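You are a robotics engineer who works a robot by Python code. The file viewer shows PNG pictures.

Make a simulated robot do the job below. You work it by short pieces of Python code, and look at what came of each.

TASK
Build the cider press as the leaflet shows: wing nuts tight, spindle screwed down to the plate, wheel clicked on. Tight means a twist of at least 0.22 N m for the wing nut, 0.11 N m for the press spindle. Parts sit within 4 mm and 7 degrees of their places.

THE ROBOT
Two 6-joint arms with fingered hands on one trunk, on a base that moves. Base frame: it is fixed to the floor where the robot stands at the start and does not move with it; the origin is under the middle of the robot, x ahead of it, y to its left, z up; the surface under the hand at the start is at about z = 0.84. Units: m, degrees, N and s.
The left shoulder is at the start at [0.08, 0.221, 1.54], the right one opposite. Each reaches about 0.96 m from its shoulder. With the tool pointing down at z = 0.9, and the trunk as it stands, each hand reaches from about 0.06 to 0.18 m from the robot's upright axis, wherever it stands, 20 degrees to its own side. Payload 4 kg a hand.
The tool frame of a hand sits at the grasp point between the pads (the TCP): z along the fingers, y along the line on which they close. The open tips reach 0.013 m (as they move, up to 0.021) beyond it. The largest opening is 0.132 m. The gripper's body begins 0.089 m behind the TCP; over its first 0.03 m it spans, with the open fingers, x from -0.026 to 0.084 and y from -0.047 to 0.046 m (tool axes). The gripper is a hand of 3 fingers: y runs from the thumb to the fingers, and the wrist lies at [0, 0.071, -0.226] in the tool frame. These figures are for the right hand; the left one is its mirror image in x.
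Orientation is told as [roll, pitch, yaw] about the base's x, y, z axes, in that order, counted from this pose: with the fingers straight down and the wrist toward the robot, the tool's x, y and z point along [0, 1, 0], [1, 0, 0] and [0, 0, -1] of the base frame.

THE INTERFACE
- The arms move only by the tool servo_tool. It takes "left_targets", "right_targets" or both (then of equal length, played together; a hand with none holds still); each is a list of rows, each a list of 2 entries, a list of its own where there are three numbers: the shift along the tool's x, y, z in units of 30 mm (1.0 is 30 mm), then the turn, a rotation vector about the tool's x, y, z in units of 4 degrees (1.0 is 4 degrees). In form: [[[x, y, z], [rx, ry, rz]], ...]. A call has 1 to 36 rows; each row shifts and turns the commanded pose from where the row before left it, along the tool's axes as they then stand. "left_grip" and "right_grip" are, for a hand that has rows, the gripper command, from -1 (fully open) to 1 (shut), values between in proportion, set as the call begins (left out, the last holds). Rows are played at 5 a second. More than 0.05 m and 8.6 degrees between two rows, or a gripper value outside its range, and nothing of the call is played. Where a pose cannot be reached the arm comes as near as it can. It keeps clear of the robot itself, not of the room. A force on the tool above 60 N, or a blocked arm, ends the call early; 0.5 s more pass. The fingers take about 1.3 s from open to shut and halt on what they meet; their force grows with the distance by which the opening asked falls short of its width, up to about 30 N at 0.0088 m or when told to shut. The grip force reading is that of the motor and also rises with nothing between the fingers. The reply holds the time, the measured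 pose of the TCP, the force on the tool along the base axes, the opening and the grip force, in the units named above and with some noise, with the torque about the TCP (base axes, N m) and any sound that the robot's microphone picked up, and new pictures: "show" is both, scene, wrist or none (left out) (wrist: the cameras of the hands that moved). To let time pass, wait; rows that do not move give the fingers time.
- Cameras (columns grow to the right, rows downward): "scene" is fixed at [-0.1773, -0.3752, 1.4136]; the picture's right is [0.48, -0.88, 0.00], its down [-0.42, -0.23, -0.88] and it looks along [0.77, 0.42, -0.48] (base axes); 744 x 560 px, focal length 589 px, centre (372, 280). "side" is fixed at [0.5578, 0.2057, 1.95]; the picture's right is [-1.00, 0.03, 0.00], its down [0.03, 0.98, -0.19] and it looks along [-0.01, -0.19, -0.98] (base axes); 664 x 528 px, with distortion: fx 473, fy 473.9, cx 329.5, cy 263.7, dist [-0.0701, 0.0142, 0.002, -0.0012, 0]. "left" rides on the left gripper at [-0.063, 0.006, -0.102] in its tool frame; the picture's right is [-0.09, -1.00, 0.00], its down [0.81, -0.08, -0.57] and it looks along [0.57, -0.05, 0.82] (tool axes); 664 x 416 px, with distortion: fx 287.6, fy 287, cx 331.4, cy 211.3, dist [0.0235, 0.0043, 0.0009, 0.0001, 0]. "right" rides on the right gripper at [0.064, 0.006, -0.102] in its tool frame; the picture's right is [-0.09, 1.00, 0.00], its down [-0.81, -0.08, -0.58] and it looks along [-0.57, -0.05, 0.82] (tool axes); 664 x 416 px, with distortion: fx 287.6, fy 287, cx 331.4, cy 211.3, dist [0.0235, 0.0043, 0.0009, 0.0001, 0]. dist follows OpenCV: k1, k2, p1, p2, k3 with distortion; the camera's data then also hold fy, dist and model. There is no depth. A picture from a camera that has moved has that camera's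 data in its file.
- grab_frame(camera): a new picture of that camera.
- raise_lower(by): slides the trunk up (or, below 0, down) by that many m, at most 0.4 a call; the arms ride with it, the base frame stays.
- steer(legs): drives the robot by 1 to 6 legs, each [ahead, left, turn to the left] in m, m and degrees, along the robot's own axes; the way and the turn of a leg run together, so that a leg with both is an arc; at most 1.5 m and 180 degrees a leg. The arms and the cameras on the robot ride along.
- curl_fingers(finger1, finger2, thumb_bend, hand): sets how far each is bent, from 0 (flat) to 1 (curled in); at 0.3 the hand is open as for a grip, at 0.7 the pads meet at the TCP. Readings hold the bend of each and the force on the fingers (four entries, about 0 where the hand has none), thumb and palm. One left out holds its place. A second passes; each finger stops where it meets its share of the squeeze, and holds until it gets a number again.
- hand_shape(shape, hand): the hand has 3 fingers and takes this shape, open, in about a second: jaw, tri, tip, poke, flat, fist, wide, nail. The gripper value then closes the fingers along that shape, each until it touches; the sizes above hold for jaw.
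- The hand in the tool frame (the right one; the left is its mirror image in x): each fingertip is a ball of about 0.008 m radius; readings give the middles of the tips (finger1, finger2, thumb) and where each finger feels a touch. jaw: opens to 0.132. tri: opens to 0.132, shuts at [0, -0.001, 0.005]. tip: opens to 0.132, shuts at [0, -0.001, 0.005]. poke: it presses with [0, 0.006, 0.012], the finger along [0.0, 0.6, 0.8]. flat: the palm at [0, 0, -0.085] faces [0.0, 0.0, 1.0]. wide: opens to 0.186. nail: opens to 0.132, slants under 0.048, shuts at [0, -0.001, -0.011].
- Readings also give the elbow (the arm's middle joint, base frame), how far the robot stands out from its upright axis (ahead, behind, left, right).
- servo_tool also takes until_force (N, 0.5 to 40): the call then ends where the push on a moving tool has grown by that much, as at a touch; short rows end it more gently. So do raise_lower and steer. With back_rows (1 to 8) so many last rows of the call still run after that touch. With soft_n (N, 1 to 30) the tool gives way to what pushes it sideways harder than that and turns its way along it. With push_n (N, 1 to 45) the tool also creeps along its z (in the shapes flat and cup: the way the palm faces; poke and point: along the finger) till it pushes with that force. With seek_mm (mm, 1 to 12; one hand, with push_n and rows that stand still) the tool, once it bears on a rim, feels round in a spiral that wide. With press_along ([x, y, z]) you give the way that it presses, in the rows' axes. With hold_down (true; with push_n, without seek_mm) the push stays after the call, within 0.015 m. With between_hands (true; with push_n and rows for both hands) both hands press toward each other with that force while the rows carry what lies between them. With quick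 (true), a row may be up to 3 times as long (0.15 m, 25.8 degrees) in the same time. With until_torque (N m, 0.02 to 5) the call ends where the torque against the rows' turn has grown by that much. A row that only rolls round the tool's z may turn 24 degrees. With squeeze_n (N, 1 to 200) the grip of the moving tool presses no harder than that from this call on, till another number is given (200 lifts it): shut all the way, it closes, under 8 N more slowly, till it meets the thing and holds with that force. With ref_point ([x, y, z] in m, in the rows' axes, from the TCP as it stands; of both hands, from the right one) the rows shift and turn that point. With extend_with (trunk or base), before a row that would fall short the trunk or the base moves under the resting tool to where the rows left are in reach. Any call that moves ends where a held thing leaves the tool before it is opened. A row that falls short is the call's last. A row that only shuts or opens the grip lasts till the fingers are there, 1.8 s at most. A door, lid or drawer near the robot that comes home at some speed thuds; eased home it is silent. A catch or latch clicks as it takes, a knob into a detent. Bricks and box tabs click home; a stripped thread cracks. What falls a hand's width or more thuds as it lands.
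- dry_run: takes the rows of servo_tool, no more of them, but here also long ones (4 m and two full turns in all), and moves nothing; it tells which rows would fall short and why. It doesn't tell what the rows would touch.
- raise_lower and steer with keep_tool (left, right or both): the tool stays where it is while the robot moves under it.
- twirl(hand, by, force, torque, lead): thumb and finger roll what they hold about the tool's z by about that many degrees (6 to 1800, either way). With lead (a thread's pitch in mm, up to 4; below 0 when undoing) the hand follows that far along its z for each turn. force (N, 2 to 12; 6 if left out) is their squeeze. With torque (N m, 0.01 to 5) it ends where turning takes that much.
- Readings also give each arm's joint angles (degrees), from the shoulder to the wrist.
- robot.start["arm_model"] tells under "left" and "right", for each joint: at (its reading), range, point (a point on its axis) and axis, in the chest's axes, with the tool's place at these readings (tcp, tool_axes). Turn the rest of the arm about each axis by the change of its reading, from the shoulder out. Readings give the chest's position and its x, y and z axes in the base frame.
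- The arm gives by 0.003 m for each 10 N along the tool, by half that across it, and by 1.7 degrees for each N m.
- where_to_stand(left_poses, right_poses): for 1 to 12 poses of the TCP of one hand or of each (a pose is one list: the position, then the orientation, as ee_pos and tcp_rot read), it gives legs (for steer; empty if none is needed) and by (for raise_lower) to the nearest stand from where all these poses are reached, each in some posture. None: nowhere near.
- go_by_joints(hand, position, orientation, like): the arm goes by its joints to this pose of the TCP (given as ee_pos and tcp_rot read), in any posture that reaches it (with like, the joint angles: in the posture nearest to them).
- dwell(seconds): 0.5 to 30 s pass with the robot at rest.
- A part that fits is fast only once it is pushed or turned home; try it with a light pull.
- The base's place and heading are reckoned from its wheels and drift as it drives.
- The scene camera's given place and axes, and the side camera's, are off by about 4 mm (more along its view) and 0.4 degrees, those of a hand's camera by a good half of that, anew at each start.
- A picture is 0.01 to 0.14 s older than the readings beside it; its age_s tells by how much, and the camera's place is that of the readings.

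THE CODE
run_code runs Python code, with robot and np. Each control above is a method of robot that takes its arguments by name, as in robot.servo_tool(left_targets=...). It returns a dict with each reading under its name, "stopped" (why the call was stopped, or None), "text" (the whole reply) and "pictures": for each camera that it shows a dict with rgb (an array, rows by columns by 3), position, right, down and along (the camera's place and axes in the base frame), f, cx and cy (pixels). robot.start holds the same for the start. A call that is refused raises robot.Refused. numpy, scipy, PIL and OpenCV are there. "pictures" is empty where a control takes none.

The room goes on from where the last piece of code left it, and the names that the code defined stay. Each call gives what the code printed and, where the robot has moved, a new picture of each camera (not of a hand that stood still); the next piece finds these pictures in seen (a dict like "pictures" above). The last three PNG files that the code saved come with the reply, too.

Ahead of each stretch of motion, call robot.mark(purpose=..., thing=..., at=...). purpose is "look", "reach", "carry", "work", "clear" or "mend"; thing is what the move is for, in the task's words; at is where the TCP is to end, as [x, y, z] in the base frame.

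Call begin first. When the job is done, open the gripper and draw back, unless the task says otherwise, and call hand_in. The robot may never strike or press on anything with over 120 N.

Request:
begin()

```text
The code runs in /workdir/runs/start0.
clock: 0.0
left_ee_pos: [0.7287, 0.2199, 1.0092]
left_tcp_rot: [0.0, -28.6, 0.0]
left_contact_force: [-0.5, -0.4, -0.3]
left_moment: [-0.05, -0.05, -0.04]
left_width: 0.132
left_finger_force: 0.1
left_shape: jaw
left_bend: [0.3, 0.3, 0.3]
left_finger forces: [0.0, 0.0, 0.0, 0.1, 0.1, 0.0]
left_fingertips: [[-0.0129, 0.074, 0.0054], [0.012, 0.0748, 0.005], [-0.0009, -0.075, 0.0041]]
left_joint angles: [0.0, 36.6, 0.0, 56.7, 0.0, -104.6, 0.0]
left_elbow: [0.3327, 0.2223, 1.2637]
right_ee_pos: [0.6509, -0.2041, 0.9843]
right_tcp_rot: [-0.1, 0.0, 0.1]
right_contact_force: [-0.4, -0.9, -0.5]
right_moment: [0.0, 0.01, -0.02]
right_width: 0.1321
right_finger_force: 0.0
right_shape: jaw
right_bend: [0.3, 0.3, 0.3]
right_finger forces: [0.1, 0.0, 0.0, 0.1, 0.0, 0.0]
right_fingertips: [[0.0125, 0.0747, 0.0048], [-0.0117, 0.0747, 0.0043], [0.0006, -0.0747, 0.0043]]
right_joint angles: [-1.4, 50.7, 0.0, 25.4, 1.0, -116.0, 1.6]
right_elbow: [0.3954, -0.2085, 1.3321]
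trunk travel left (down, up): [-0.793, 0.047]
robot x, y, heading: [0.0017, -0.0001, 0.1]
stands out: [0.807, 0.29, 0.293, 0.294]
chest position: [0.0064, -0.0001, 1.5391]
chest axes: [[1.0, 0.0, -0.0038], [0.0, 1.0, -0.0001], [0.0038, 0.0001, 1.0]]
at 0 s; pictures: scene, right, left, side
```

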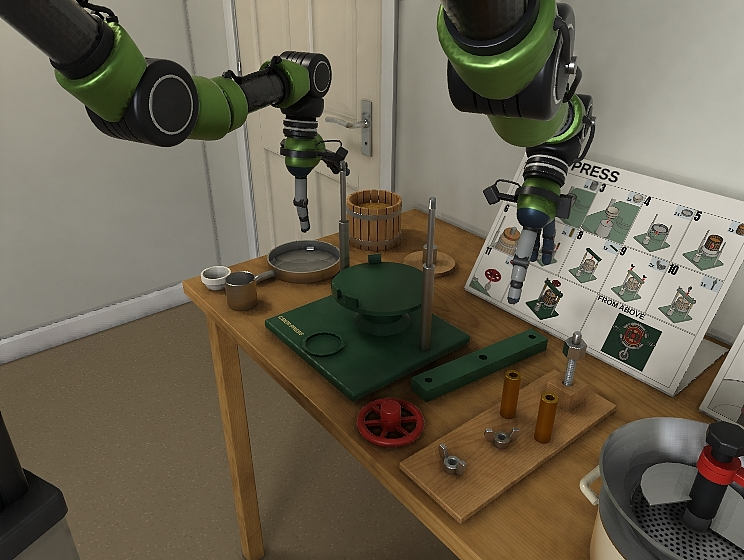

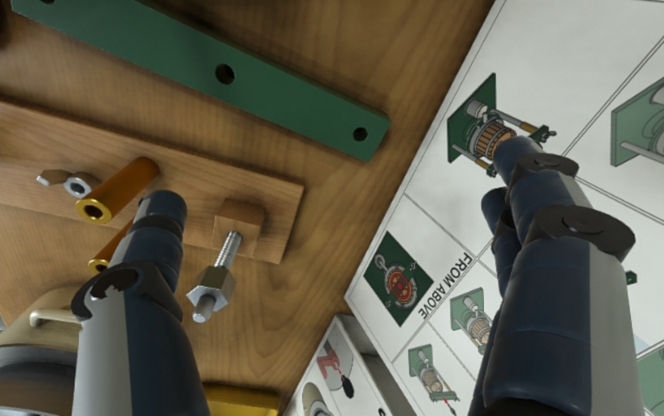

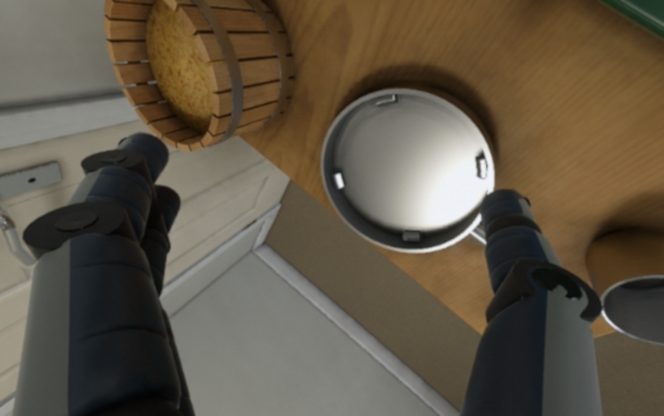

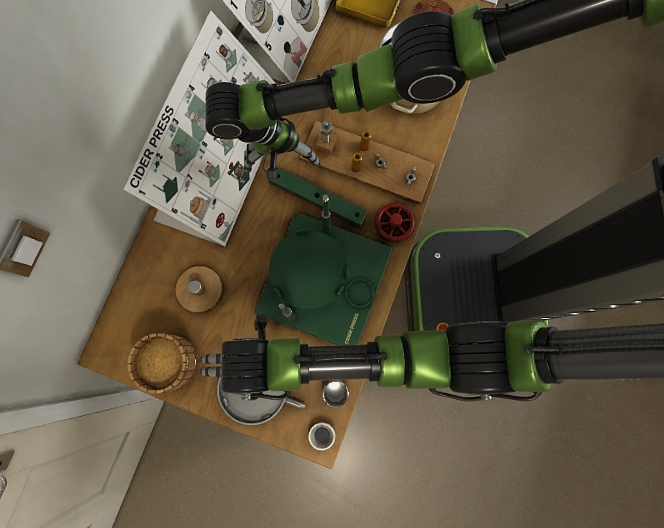

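```python
import numpy as np, cv2
from PIL import Image
print(robot.start.keys())
for k,v in robot.start['pictures'].items():
    print(k,{a:(b if a!='rgb' else b.shape) for a,b in v.items()})
print(robot.start['arm_model'])
def crop(p,box,s,name):
    im=Image.fromarray(p['rgb'] if isinstance(p,dict) else p).crop(box)
    im=im.resize((int(im.width*s),int(im.height*s)),Image.LANCZOS); im.save(name)
P=robot.start['pictures']
crop(P['scene'],(460,140,744,400),4,'a.png')
crop(P['side'],(110,0,300,260),5,'b.png')
crop(P['right'],(340,0,664,416),3,'c.png')
```

```text
dict_keys(['stopped', 'text', 'clock', 'left_ee_pos', 'left_tcp_rot', 'left_contact_force', 'left_moment', 'left_width', 'left_finger_force', 'left_shape', 'left_bend', 'left_finger forces', 'left_fingertips', 'left_joint angles', 'left_elbow', 'right_ee_pos', 'right_tcp_rot', 'right_contact_force', 'right_moment', 'right_width', 'right_finger_force', 'right_shape', 'right_bend', 'right_finger forces', 'right_fingertips', 'right_joint angles', 'right_elbow', 'trunk travel left (down, up)', 'robot x, y, heading', 'stands out', 'chest position', 'chest axes', 'pictures', 'arm_model'])
scene {'position': array([-0.1773, -0.3752,  1.4136]), 'right': array([ 0.478 , -0.8784,  0.    ]), 'down': array([-0.4238, -0.2306, -0.8759]), 'along': array([ 0.7694,  0.4187, -0.4825]), 'f': 588.8, 'cx': 372.0, 'cy': 280.0, 'age_s': 0.047, 'rgb': (560, 744, 3)}
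right {'position': array([ 0.6583, -0.1413,  1.0868]), 'right': array([ 0.9956, -0.0935, -0.0016]), 'down': array([-0.0756, -0.8146,  0.575 ]), 'along': array([-0.0551, -0.5723, -0.8181]), 'f': 287.6, 'cx': 331.4, 'cy': 211.3, 'fy': 287.0, 'dist': array([0.0235, 0.0043, 0.0009, 0.0001, 0.    ]), 'model': 'radial', 'age_s': 0.032, 'rgb': (416, 664, 3)}
left {'position': array([0.6846, 0.1578, 1.1019]), 'right': array([-0.8746, -0.0912, -0.4762]), 'down': array([-0.3401,  0.8155,  0.4684]), 'along': array([ 0.3456,  0.5716, -0.7442]), 'f': 287.6, 'cx': 331.4, 'cy': 211.3, 'fy': 287.0, 'dist': array([0.0235, 0.0043, 0.0009, 0.0001, 0.    ]), 'model': 'radial', 'age_s': 0.049, 'rgb': (416, 664, 3)}
side {'position': array([0.5578, 0.2057, 1.95  ]), 'right': array([-0.9995,  0.0326,  0.    ]), 'down': array([ 0.032 ,  0.9811, -0.1911]), 'along': array([-0.0062, -0.191 , -0.9816]), 'f': 473.0, 'cx': 329.5, 'cy': 263.7, 'fy': 473.9, 'dist': array([-0.0701,  0.0142,  0.002 , -0.0012,  0.    ]), 'model': 'radial', 'age_s': 0.035, 'rgb': (528, 664, 3)}
{'left': {'at': [0.0, 36.63, 0.0, 56.73, -0.01, -104.56, -0.03], 'range': [[-107.0, 107.0], [-66.0, 124.0], [0.0, 0.0], [2.0, 147.0], [-164.0, 164.0], [-115.0, 115.0], [-172.0, 172.0]], 'point': [[0.0737, 0.2207, 0.104], [0.0741, 0.2208, 0.0004], [0.1416, 0.2208, -0.0896], [0.3294, 0.2208, -0.2769], [0.441, 0.2207, -0.3079], [0.6731, 0.2207, -0.2934], [0.6598, 0.2208, -0.3621]], 'axis': [[-0.0038, -0.0001, 1.0], [0.0, -1.0, -0.0001], [0.0, 0.0, 0.0], [0.0, -1.0, -0.0001], [-0.998, 0.0001, -0.0625], [0.0, -1.0, -0.0002], [0.1904, -0.0002, 0.9817]], 'slides': [False, False, False, False, False, False, False], 'tcp': [0.7207, 0.2207, -0.5249], 'tool_axes': [[0.0006, 1.0, 0.0001], [0.8744, -0.0006, 0.4852], [0.4852, -0.0002, -0.8744]]},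 'right': {'at': [-1.44, 50.73, 0.0, 25.4, 1.03, -115.99, 1.56], 'range': [[-107.0, 107.0], [-66.0, 124.0], [0.0, 0.0], [2.0, 147.0], [-164.0, 164.0], [-115.0, 115.0], [-172.0, 172.0]], 'point': [[0.0737, -0.2209, 0.104], [0.0741, -0.2209, 0.0004], [0.1614, -0.2187, -0.0705], [0.3891, -0.213, -0.2064], [0.4865, -0.2106, -0.2691], [0.7124, -0.2049, -0.324], [0.6677, -0.2049, -0.3779]], 'axis': [[0.0038, 0.0001, -1.0], [0.0251, -0.9997, 0.0], [0.0, 0.0, 0.0], [0.0251, -0.9997, 0.0], [0.9714, 0.0244, -0.236], [0.0209, -0.9996, -0.0174], [-0.6381, 0.0001, -0.7699]], 'slides': [False, False, False, False, False, False, False], 'tcp': [0.6431, -0.2049, -0.55], 'tool_axes': [[0.0001, 1.0, 0.0001], [1.0, -0.0001, 0.006], [0.006, 0.0001, -1.0]]}}
at 0 s; pictures: a.png, b.png, c.png
```

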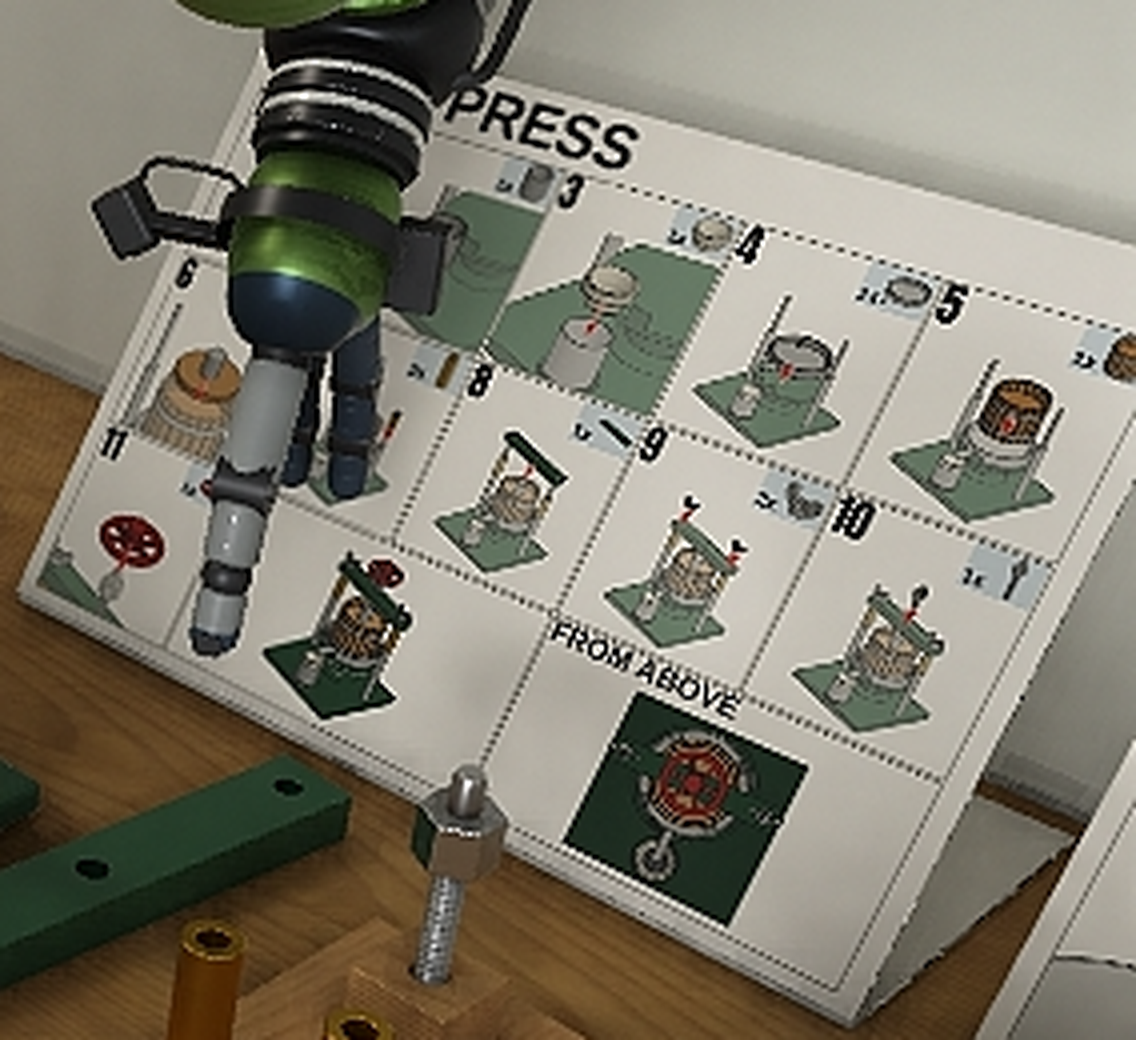

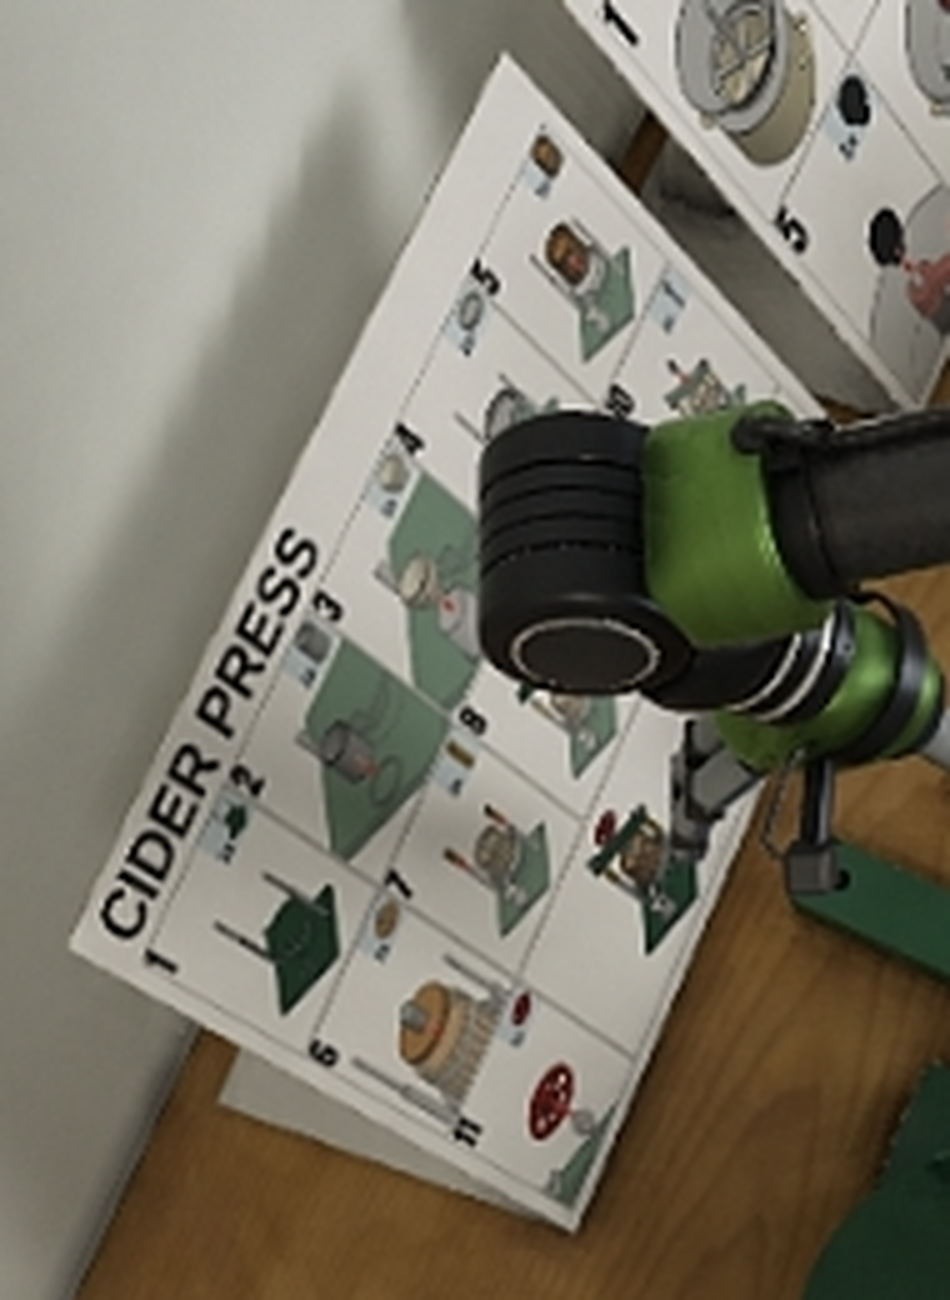

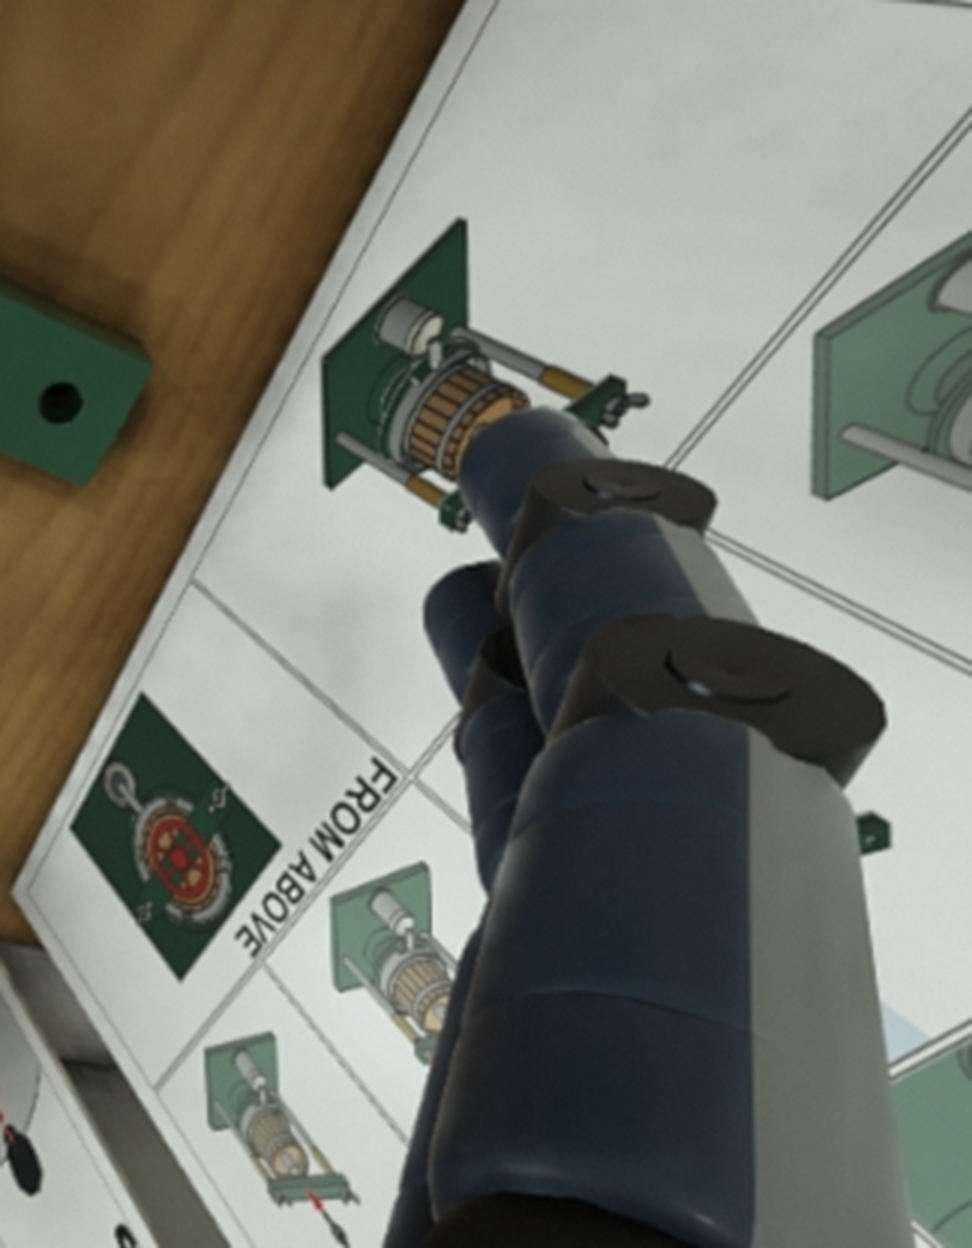

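```python
import time
def avg(cam,n=6):
    acc=None
    for i in range(n):
        r=robot.grab_frame(camera=cam)
        p=r['pictures'][cam] if 'pictures' in r else r
        acc=p['rgb'].astype(np.float32) if acc is None else acc+p['rgb']
    q=dict(p); q['rgb']=np.clip(acc/n,0,255).astype(np.uint8); return q
r=robot.grab_frame(camera='scene'); print(r.keys() if isinstance(r,dict) else r)
S0=avg('scene',8); T0=avg('side',8); L0=avg('left',4); R0=avg('right',4)
def crop(p,box,s,name,gamma=1.0,grid=0):
    a=p['rgb'] if isinstance(p,dict) else p
    a=(255*(a/255.)**gamma).astype(np.uint8)
    x0,y0,x1,y1=box
    im=Image.fromarray(a).crop(box)
    im=np.array(im.resize((int(im.width*s),int(im.height*s)),Image.BICUBIC))
    if grid:
        for x in range((x0//grid+1)*grid,x1,grid):
            X=int((x-x0+0.5)*s); cv2.line(im,(X,0),(X,8),(255,255,0),1); cv2.putText(im,str(x),(X-12,20),0,0.4,(255,255,0),1)
        for y in range((y0//grid+1)*grid,y1,grid):
            Y=int((y-y0+0.5)*s); cv2.line(im,(0,Y),(8,Y),(255,255,0),1); cv2.putText(im,str(y),(10,Y+4),0,0.4,(255,255,0),1)
    Image.fromarray(im).save(name)
crop(S0,(180,150,480,410),4,'a.png',0.75,20)
crop(S0,(340,310,640,540),4,'b.png',0.75,20)
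crop(T0,(110,170,430,480),3.5,'c.png',0.75,20)
```

```text
dict_keys(['stopped', 'text', 'taken', 'pictures'])
at 0 s; pictures: a.png, b.png, c.png
```

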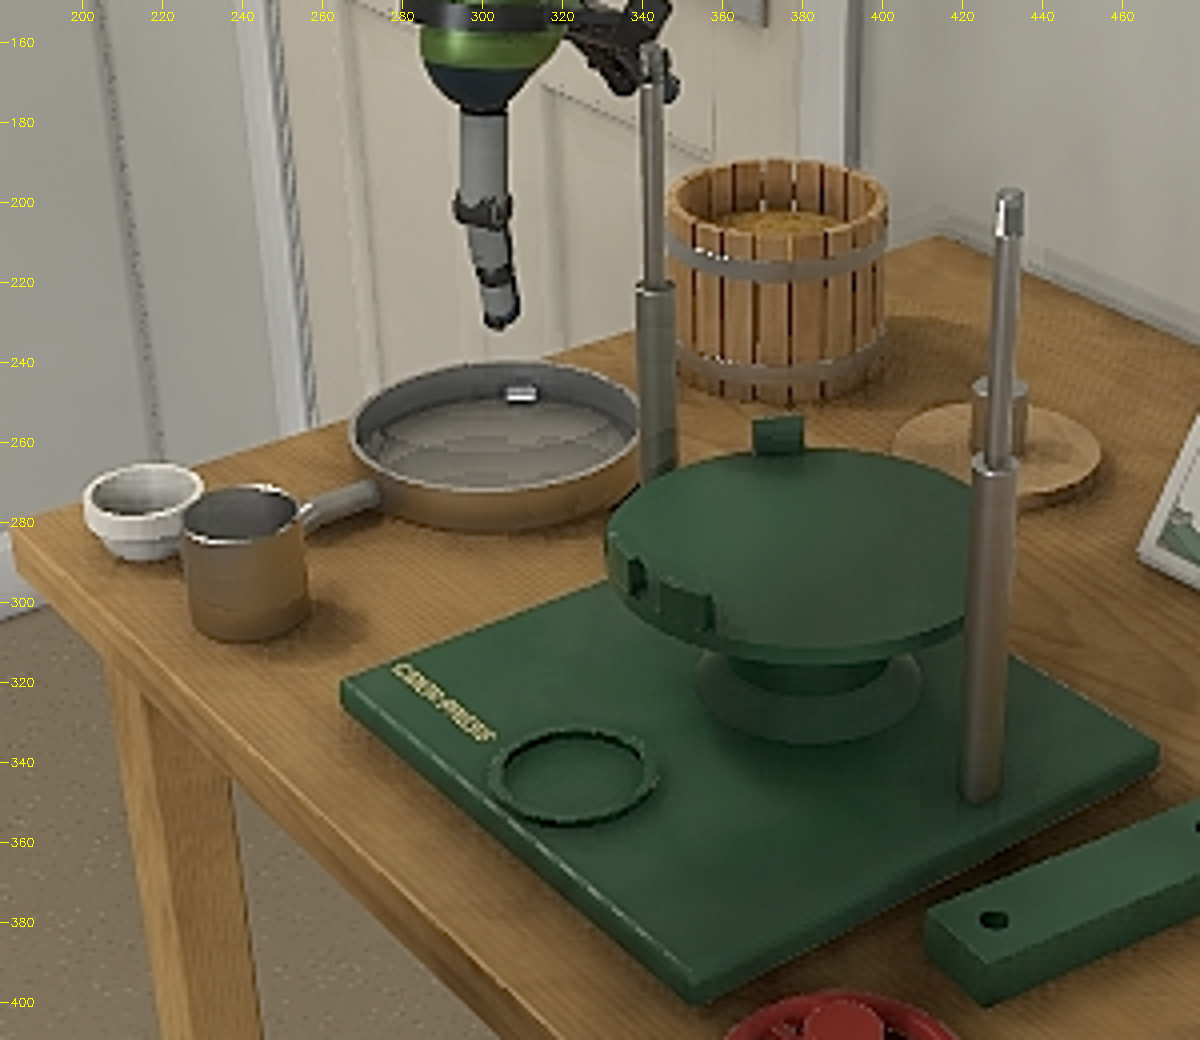

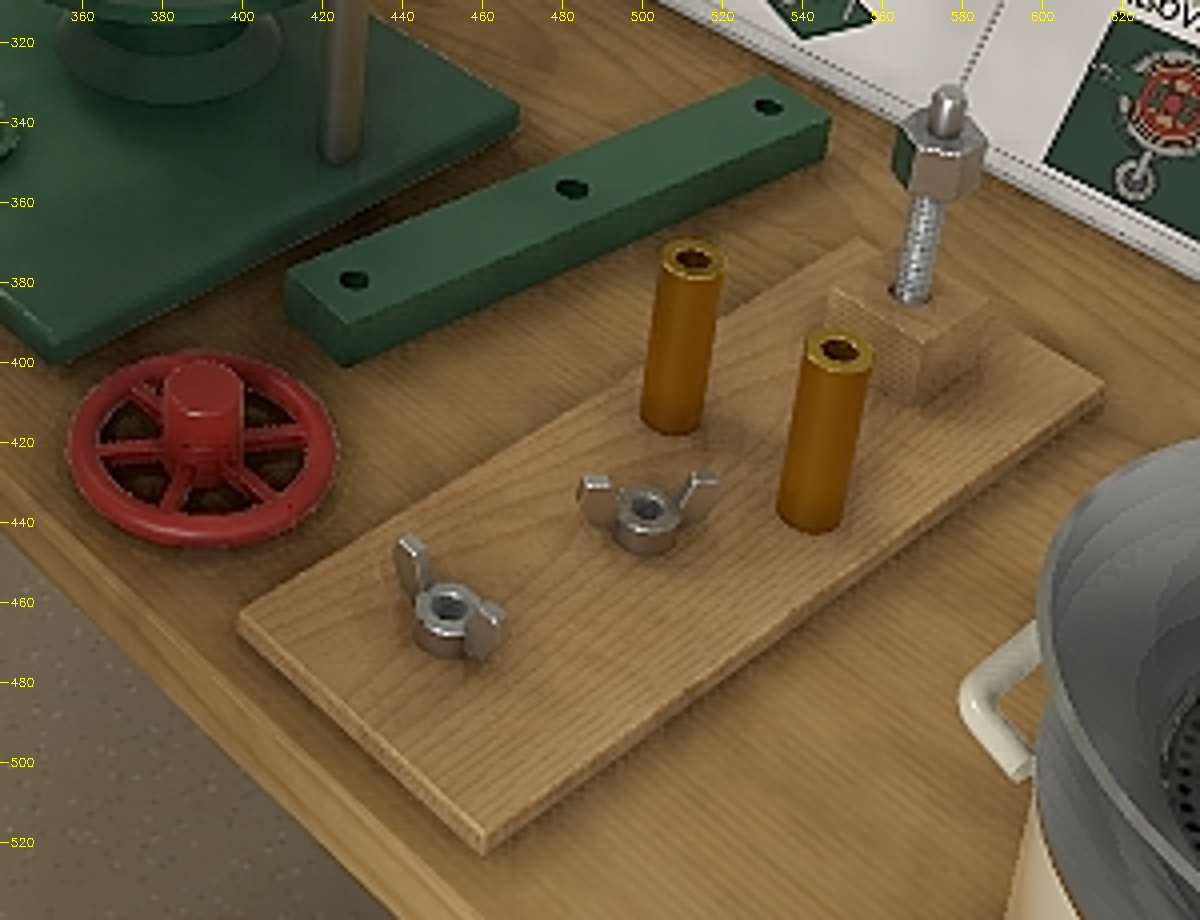

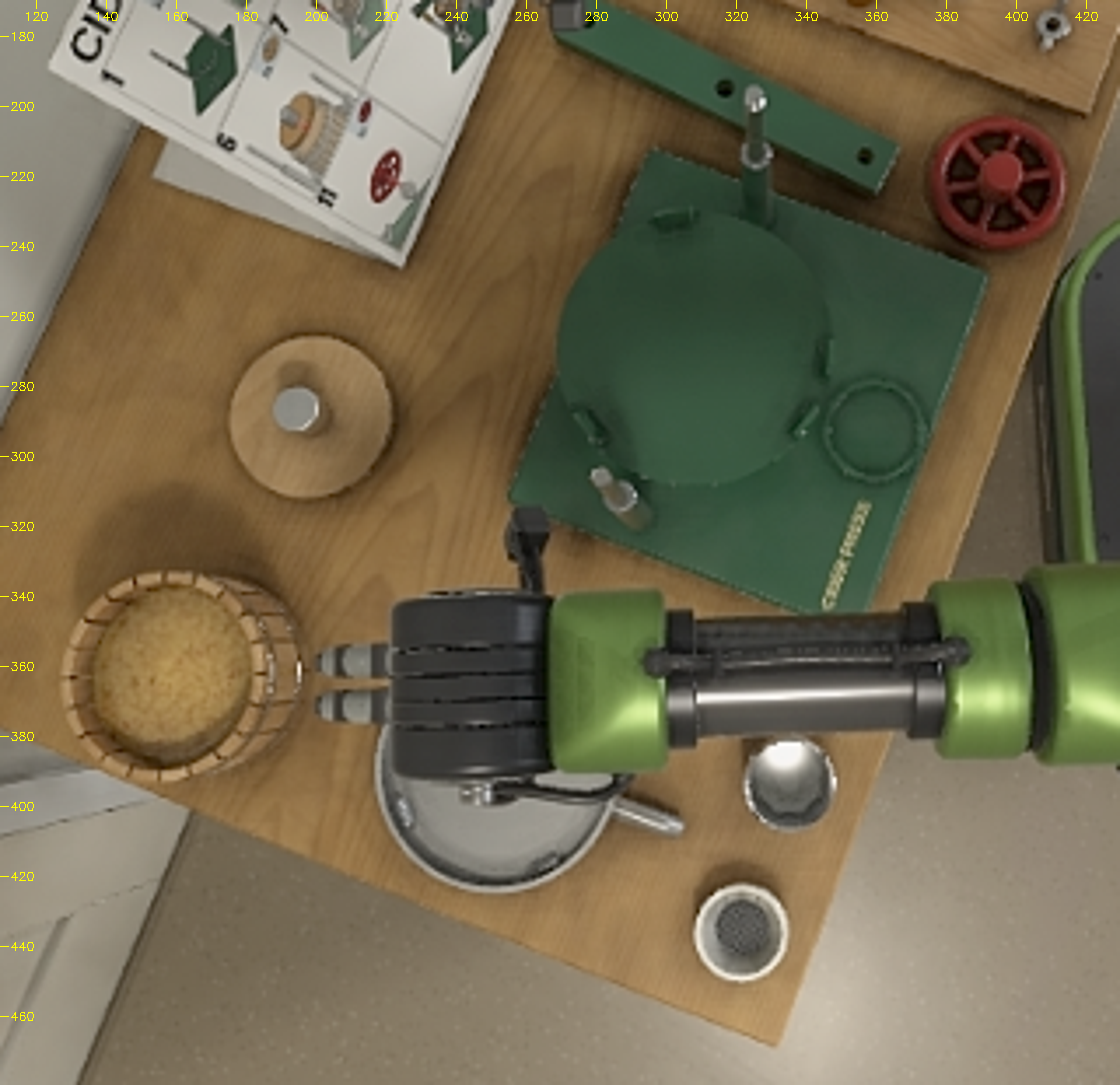

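```python
from scipy.spatial.transform import Rotation as Rot
from scipy.optimize import least_squares
np.set_printoptions(precision=4,suppress=True,linewidth=160)
def camK(p):
    K=np.array([[p['f'],0,p['cx']],[0,p.get('fy',p['f']),p['cy']],[0,0,1.]]); d=np.array(p.get('dist',np.zeros(5)),float)
    return K,d
def camR(p):
    M=np.array([p['right'],p['down'],p['along']],float)
    U,_,Vt=np.linalg.svd(M); return U@Vt
def proj(p,X):
    X=np.atleast_2d(np.array(X,float)); K,d=camK(p); R=camR(p)
    Xc=(X-p['position'])@R.T
    uv,_=cv2.projectPoints(Xc,np.zeros(3),np.zeros(3),K,d); return uv.reshape(-1,2)
def ray(p,uv):
    K,d=camK(p); n=cv2.undistortPointsIter(np.array(uv,float).reshape(-1,1,2),K,d,None,None,(3,50,1e-10)).reshape(-1,2)
    v=np.c_[n,np.ones(len(n))]@camR(p); return v/np.linalg.norm(v,axis=1,keepdims=True)
def onz(p,uv,z):
    v=ray(p,uv); o=np.array(p['position']); t=(z-o[2])/v[:,2]; r=o+v*t[:,None]; return r[0] if len(r)==1 else r
def tri(*obs):
    A=np.zeros((3,3));b=np.zeros(3)
    for p,uv in obs:
        v=ray(p,uv)[0]; M=np.eye(3)-np.outer(v,v); A+=M;b+=M@np.array(p['position'])
    X=np.linalg.solve(A,b); 
    return X,[ (proj(p,X)[0]-uv).round(1) for p,uv in obs]
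def c2p(box,s,X,Y): return np.array([box[0]+(X+0.5)/s-0.5,box[1]+(Y+0.5)/s-0.5])
A=lambda X,Y:c2p((180,150),4,X,Y); B=lambda X,Y:c2p((340,310),4,X,Y); C=lambda X,Y:c2p((110,170),3.5,X,Y)
pts={'postR top':(A(1010,194),C(755,97)),'postL top':(A(652,47),C(600,476)),
'postR sh':(A(995,464),C(757,153)),'postL sh':(A(655,288),C(623,494)),
'base FR':(A(695,985),C(987,276)),'ring':(A(573,775),C(876,430)),
'bar hole near':(B(353,279),C(865,156)),'bar hole mid':(B(571,188),C(725,88)),
'wheel hub':(B(203,386),C(1000,176)),'cup top':(A(241,513),C(790,785)),'sieve top':(A(143,492),C(741,932)),
'basket top':(A(777,198),C(165,676)),'table corner':(A(14,533),C(777,1045)),'plate knob':(A(1000,385),C(296,409)),
'spout tip':(A(305,518),C(680,826)),'base BR':(A(1159,747),C(655,150)),'tab BL':(A(778,420),C(588,427))}
for k,(a,b) in pts.items(): print(k,*tri((S0,a),(T0,b)))
crop(T0,(290,100,450,250),7,'a.png',0.75,10)
crop(L0,(280,50,664,380),3,'b.png',0.7,20)
crop(R0,(0,0,400,340),3,'c.png',0.7,20)
```

```text
postR top [ 0.5542 -0.0783  1.1147] [array([ 2.8, -0.8]), array([1.1, 1.9])]
postL top [0.6382 0.1194 1.1148] [array([ 2.5, -0.4]), array([1.4, 2. ])]
postR sh [ 0.5533 -0.0793  1.0082] [array([ 3.3, -0.8]), array([1.3, 2.1])]
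postL sh [0.6356 0.1188 1.0075] [array([ 2.7, -0.4]), array([1.4, 1.9])]
base FR [ 0.3992 -0.0358  0.8538] [array([ 3.1, -0.5]), array([1.2, 1.5])]
ring [0.4798 0.0679 0.8621] [array([ 2.9, -0.4]), array([1.3, 1.6])]
bar hole near [ 0.4787 -0.1195  0.861 ] [array([ 3.8, -0.8]), array([1.3, 2. ])]
bar hole mid [ 0.5734 -0.1715  0.8602] [array([ 3.6, -0.9]), array([1.2, 2.1])]
wheel hub [ 0.3887 -0.1012  0.8698] [array([ 3.3, -0.6]), array([1.1, 1.6])]
cup top [0.545  0.2905 0.8935] [array([ 2.2, -0.1]), array([1.3, 1.4])]
sieve top [0.5779 0.3821 0.8656] [array([ 2.6, -0.1]), array([1.5, 1.7])]
basket top [0.9217 0.2132 0.9354] [array([ 1.9, -0.4]), array([1.2, 1.7])]
table corner [0.5584 0.4572 0.8318] [array([1.9, 0. ]), array([1.2, 1.2])]
plate knob [0.8587 0.0457 0.8844] [array([ 2.5, -0.6]), array([1.2, 2. ])]
spout tip [0.6168 0.3166 0.8495] [array([ 1.6, -0.1]), array([0.9, 1.1])]
base BR [ 0.6233 -0.1309  0.8553] [array([ 2.8, -0.7]), array([1. , 1.8])]
tab BL [0.6617 0.0714 0.9433] [array([ 2.8, -0.5]), array([1.3, 1.9])]
at 0 s; pictures: a.png, b.png, c.png
```

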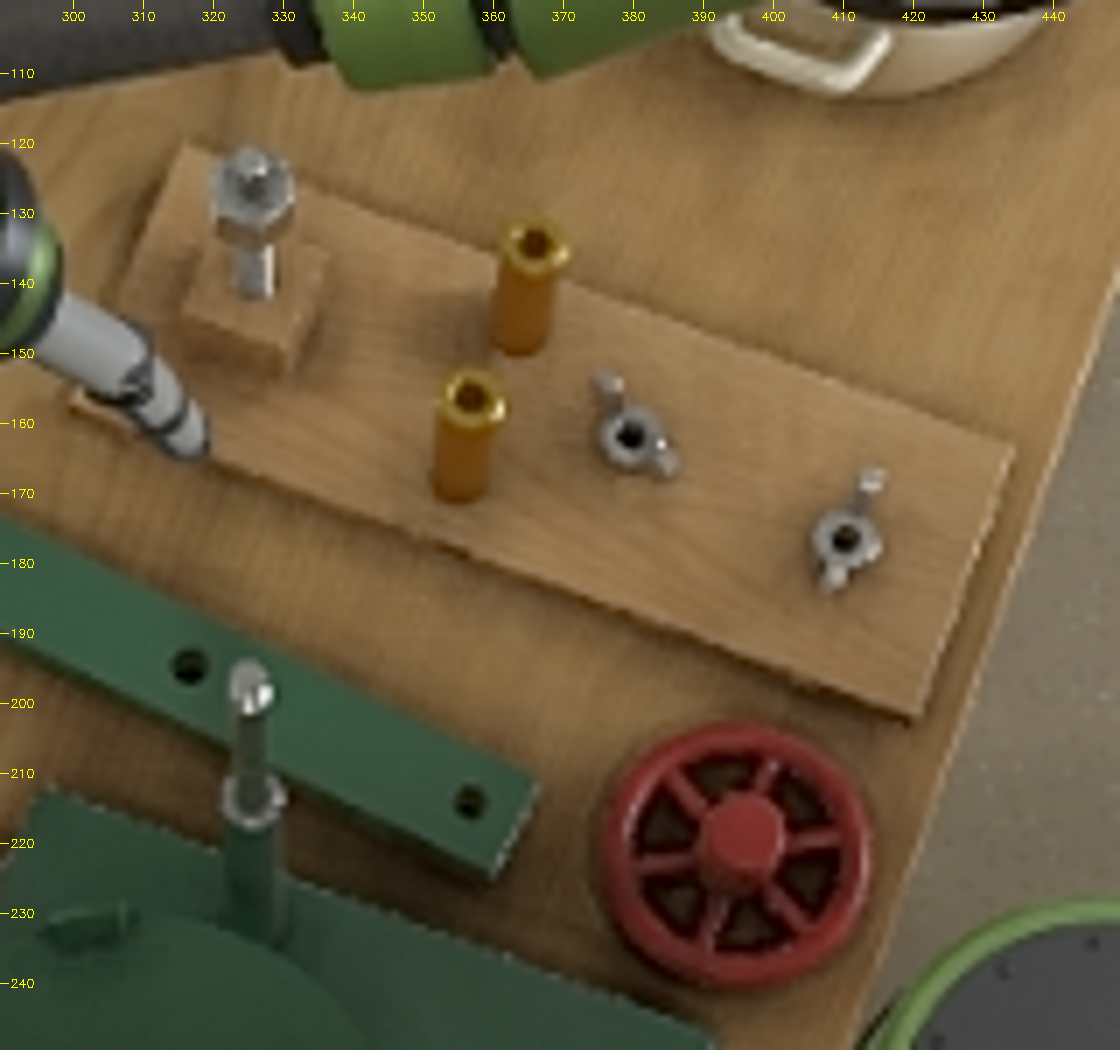

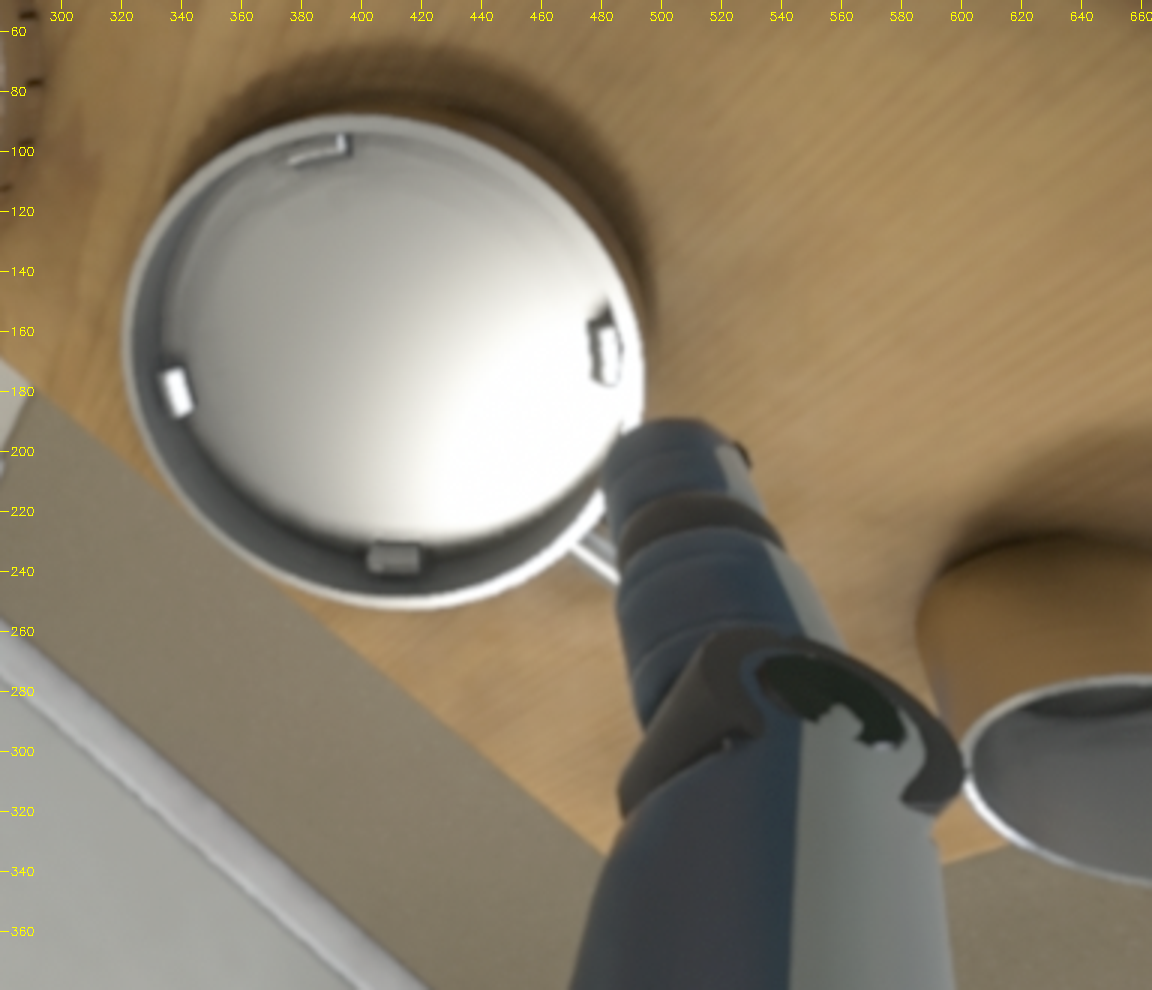

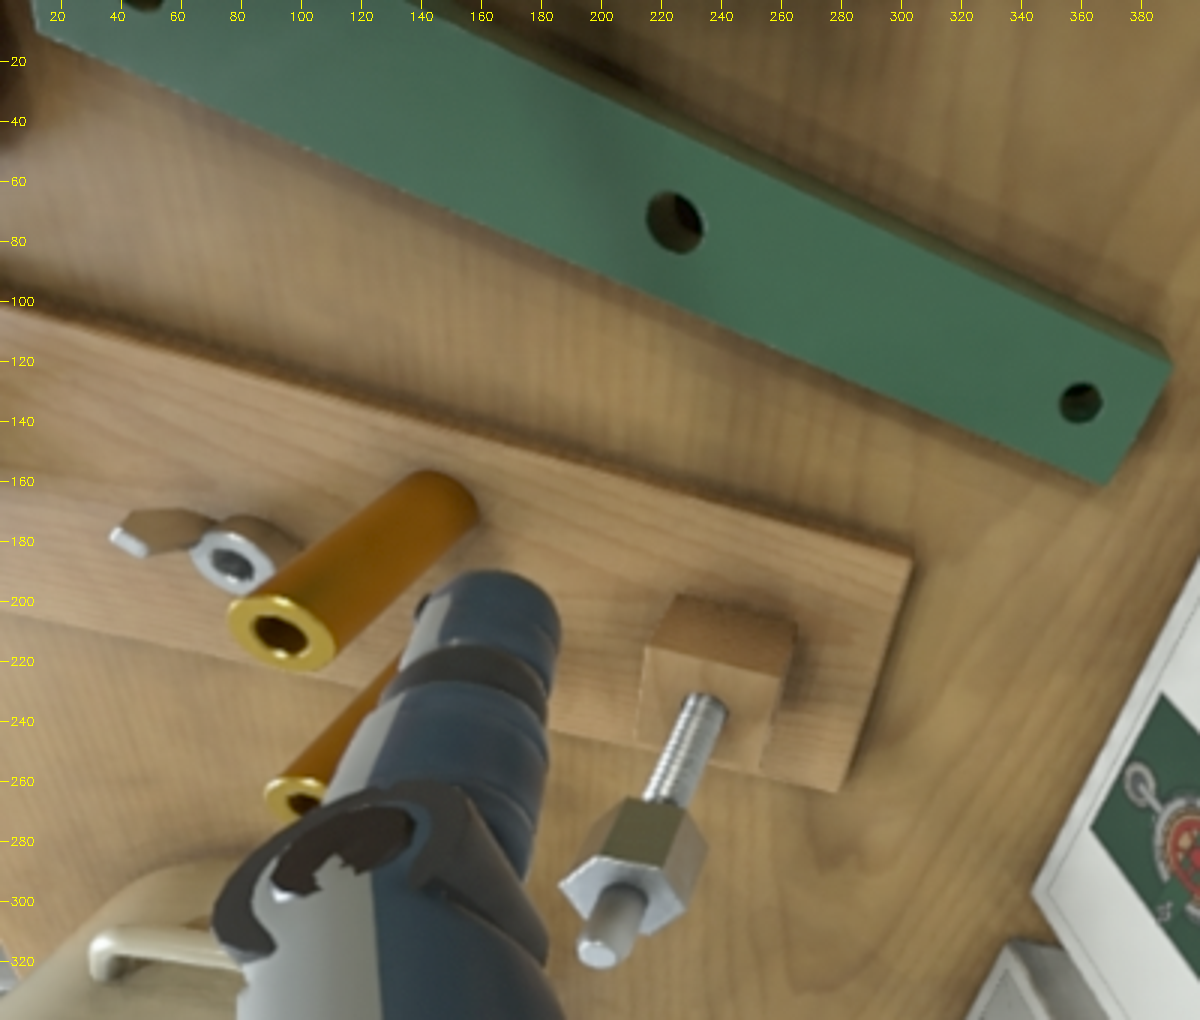

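```python
R0REF=np.array([[0,1,0],[1,0,0],[0,0,-1.]]).T  # columns: tool axes
def Rtool(rpy): return Rot.from_euler('xyz',rpy,degrees=True).as_matrix()@R0REF
def rpy_of(R): return Rot.from_matrix(R@R0REF.T).as_euler('xyz',degrees=True)
def pose(r,h): return np.array(r[h+'_ee_pos'],float),Rtool(r[h+'_tcp_rot'])
st=robot.start
def tips(r,h):
    p,R=pose(r,h); return p+np.array(r[h+'_fingertips'])@R.T
for h in ('left','right'):
    p,R=pose(st,h); print(h,R, tips(st,h)); c=P[h]; print(R.T@(c['position']-p), camR(c)@R)
def draw(p,box,s,name,pts=[],curves=[],gamma=0.75,grid=20):
    crop(p,box,s,name,gamma,grid); im=np.array(Image.open(name))
    f=lambda uv:((uv-np.array(box[:2])+0.5)*s-0.5)
    for X in pts:
        u=f(proj(p,X)[0]); cv2.drawMarker(im,(int(round(u[0])),int(round(u[1]))),(0,255,255),cv2.MARKER_CROSS,9,1)
    for c in curves:
        u=f(proj(p,c)); cv2.polylines(im,[np.round(u*16).astype(np.int32)],False,(255,0,255),1,cv2.LINE_AA,4)
    Image.fromarray(im).save(name); return im
def circ(c,r,n=(0,0,1),N=73):
    n=np.array(n,float);n/=np.linalg.norm(n); a=np.cross(n,[1,0,0] if abs(n[0])<.9 else [0,1,0]);a/=np.linalg.norm(a);b=np.cross(n,a)
    t=np.linspace(0,2*np.pi,N); return np.array(c)+r*(np.outer(np.cos(t),a)+np.outer(np.sin(t),b))
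def ball(p,c,r=0.008): return circ(c,r,np.array(c)-p['position'])
tp=np.r_[tips(st,'left'),tips(st,'right')]
def mosaic(ims,name,cols=None):
    cols=cols or len(ims); H=max(i.shape[0] for i in ims);W=max(i.shape[1] for i in ims)
    rows=-(-len(ims)//cols); M=np.zeros((H*rows,W*cols,3),np.uint8)
    for k,i in enumerate(ims): M[(k//cols)*H:(k//cols)*H+i.shape[0],(k%cols)*W:(k%cols)*W+i.shape[1]]=i
    Image.fromarray(M).save(name)
ims=[]
for p,box in [(S0,(285,205,325,245)),(S0,(495,275,535,315)),(S0,(520,235,560,275)),(T0,(190,345,230,385)),(T0,(295,140,335,180)),(T0,(230,145,270,185))]:
    ims.append(draw(p,box,10,'t.png',tp,[ball(p,c) for c in tp],grid=10))
mosaic(ims,'a.png',3)
draw(L0,(0,0,664,416),1.8,'b.png',tp[:3],[ball(L0,c) for c in tp[:3]])
draw(R0,(0,0,664,416),1.8,'c.png',tp[3:],[ball(R0,c) for c in tp[3:]]);
import os; os.remove('t.png')
```

```text
left [[ 0.      0.878   0.4787]
 [ 1.      0.      0.    ]
 [ 0.      0.4787 -0.878 ]] [[0.7963 0.207  1.0399]
 [0.7968 0.2319 1.0406]
 [0.6648 0.219  0.9697]]
[-0.0621  0.0057 -0.1025] [[-0.0912 -0.9958 -0.0006]
 [ 0.8155 -0.0744 -0.574 ]
 [ 0.5716 -0.0528  0.8188]]
right [[-0.0017  1.      0.    ]
 [ 1.      0.0017 -0.0017]
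 [-0.0017  0.     -1.    ]] [[ 0.7256 -0.1915  0.9795]
 [ 0.7256 -0.2157  0.98  ]
 [ 0.5762 -0.2036  0.98  ]]
[ 0.0626  0.0075 -0.1026] [[-0.0953  0.9955  0.0018]
 [-0.8155 -0.077  -0.5736]
 [-0.5708 -0.0561  0.8191]]
at 0 s; pictures: a.png, b.png, c.png
```

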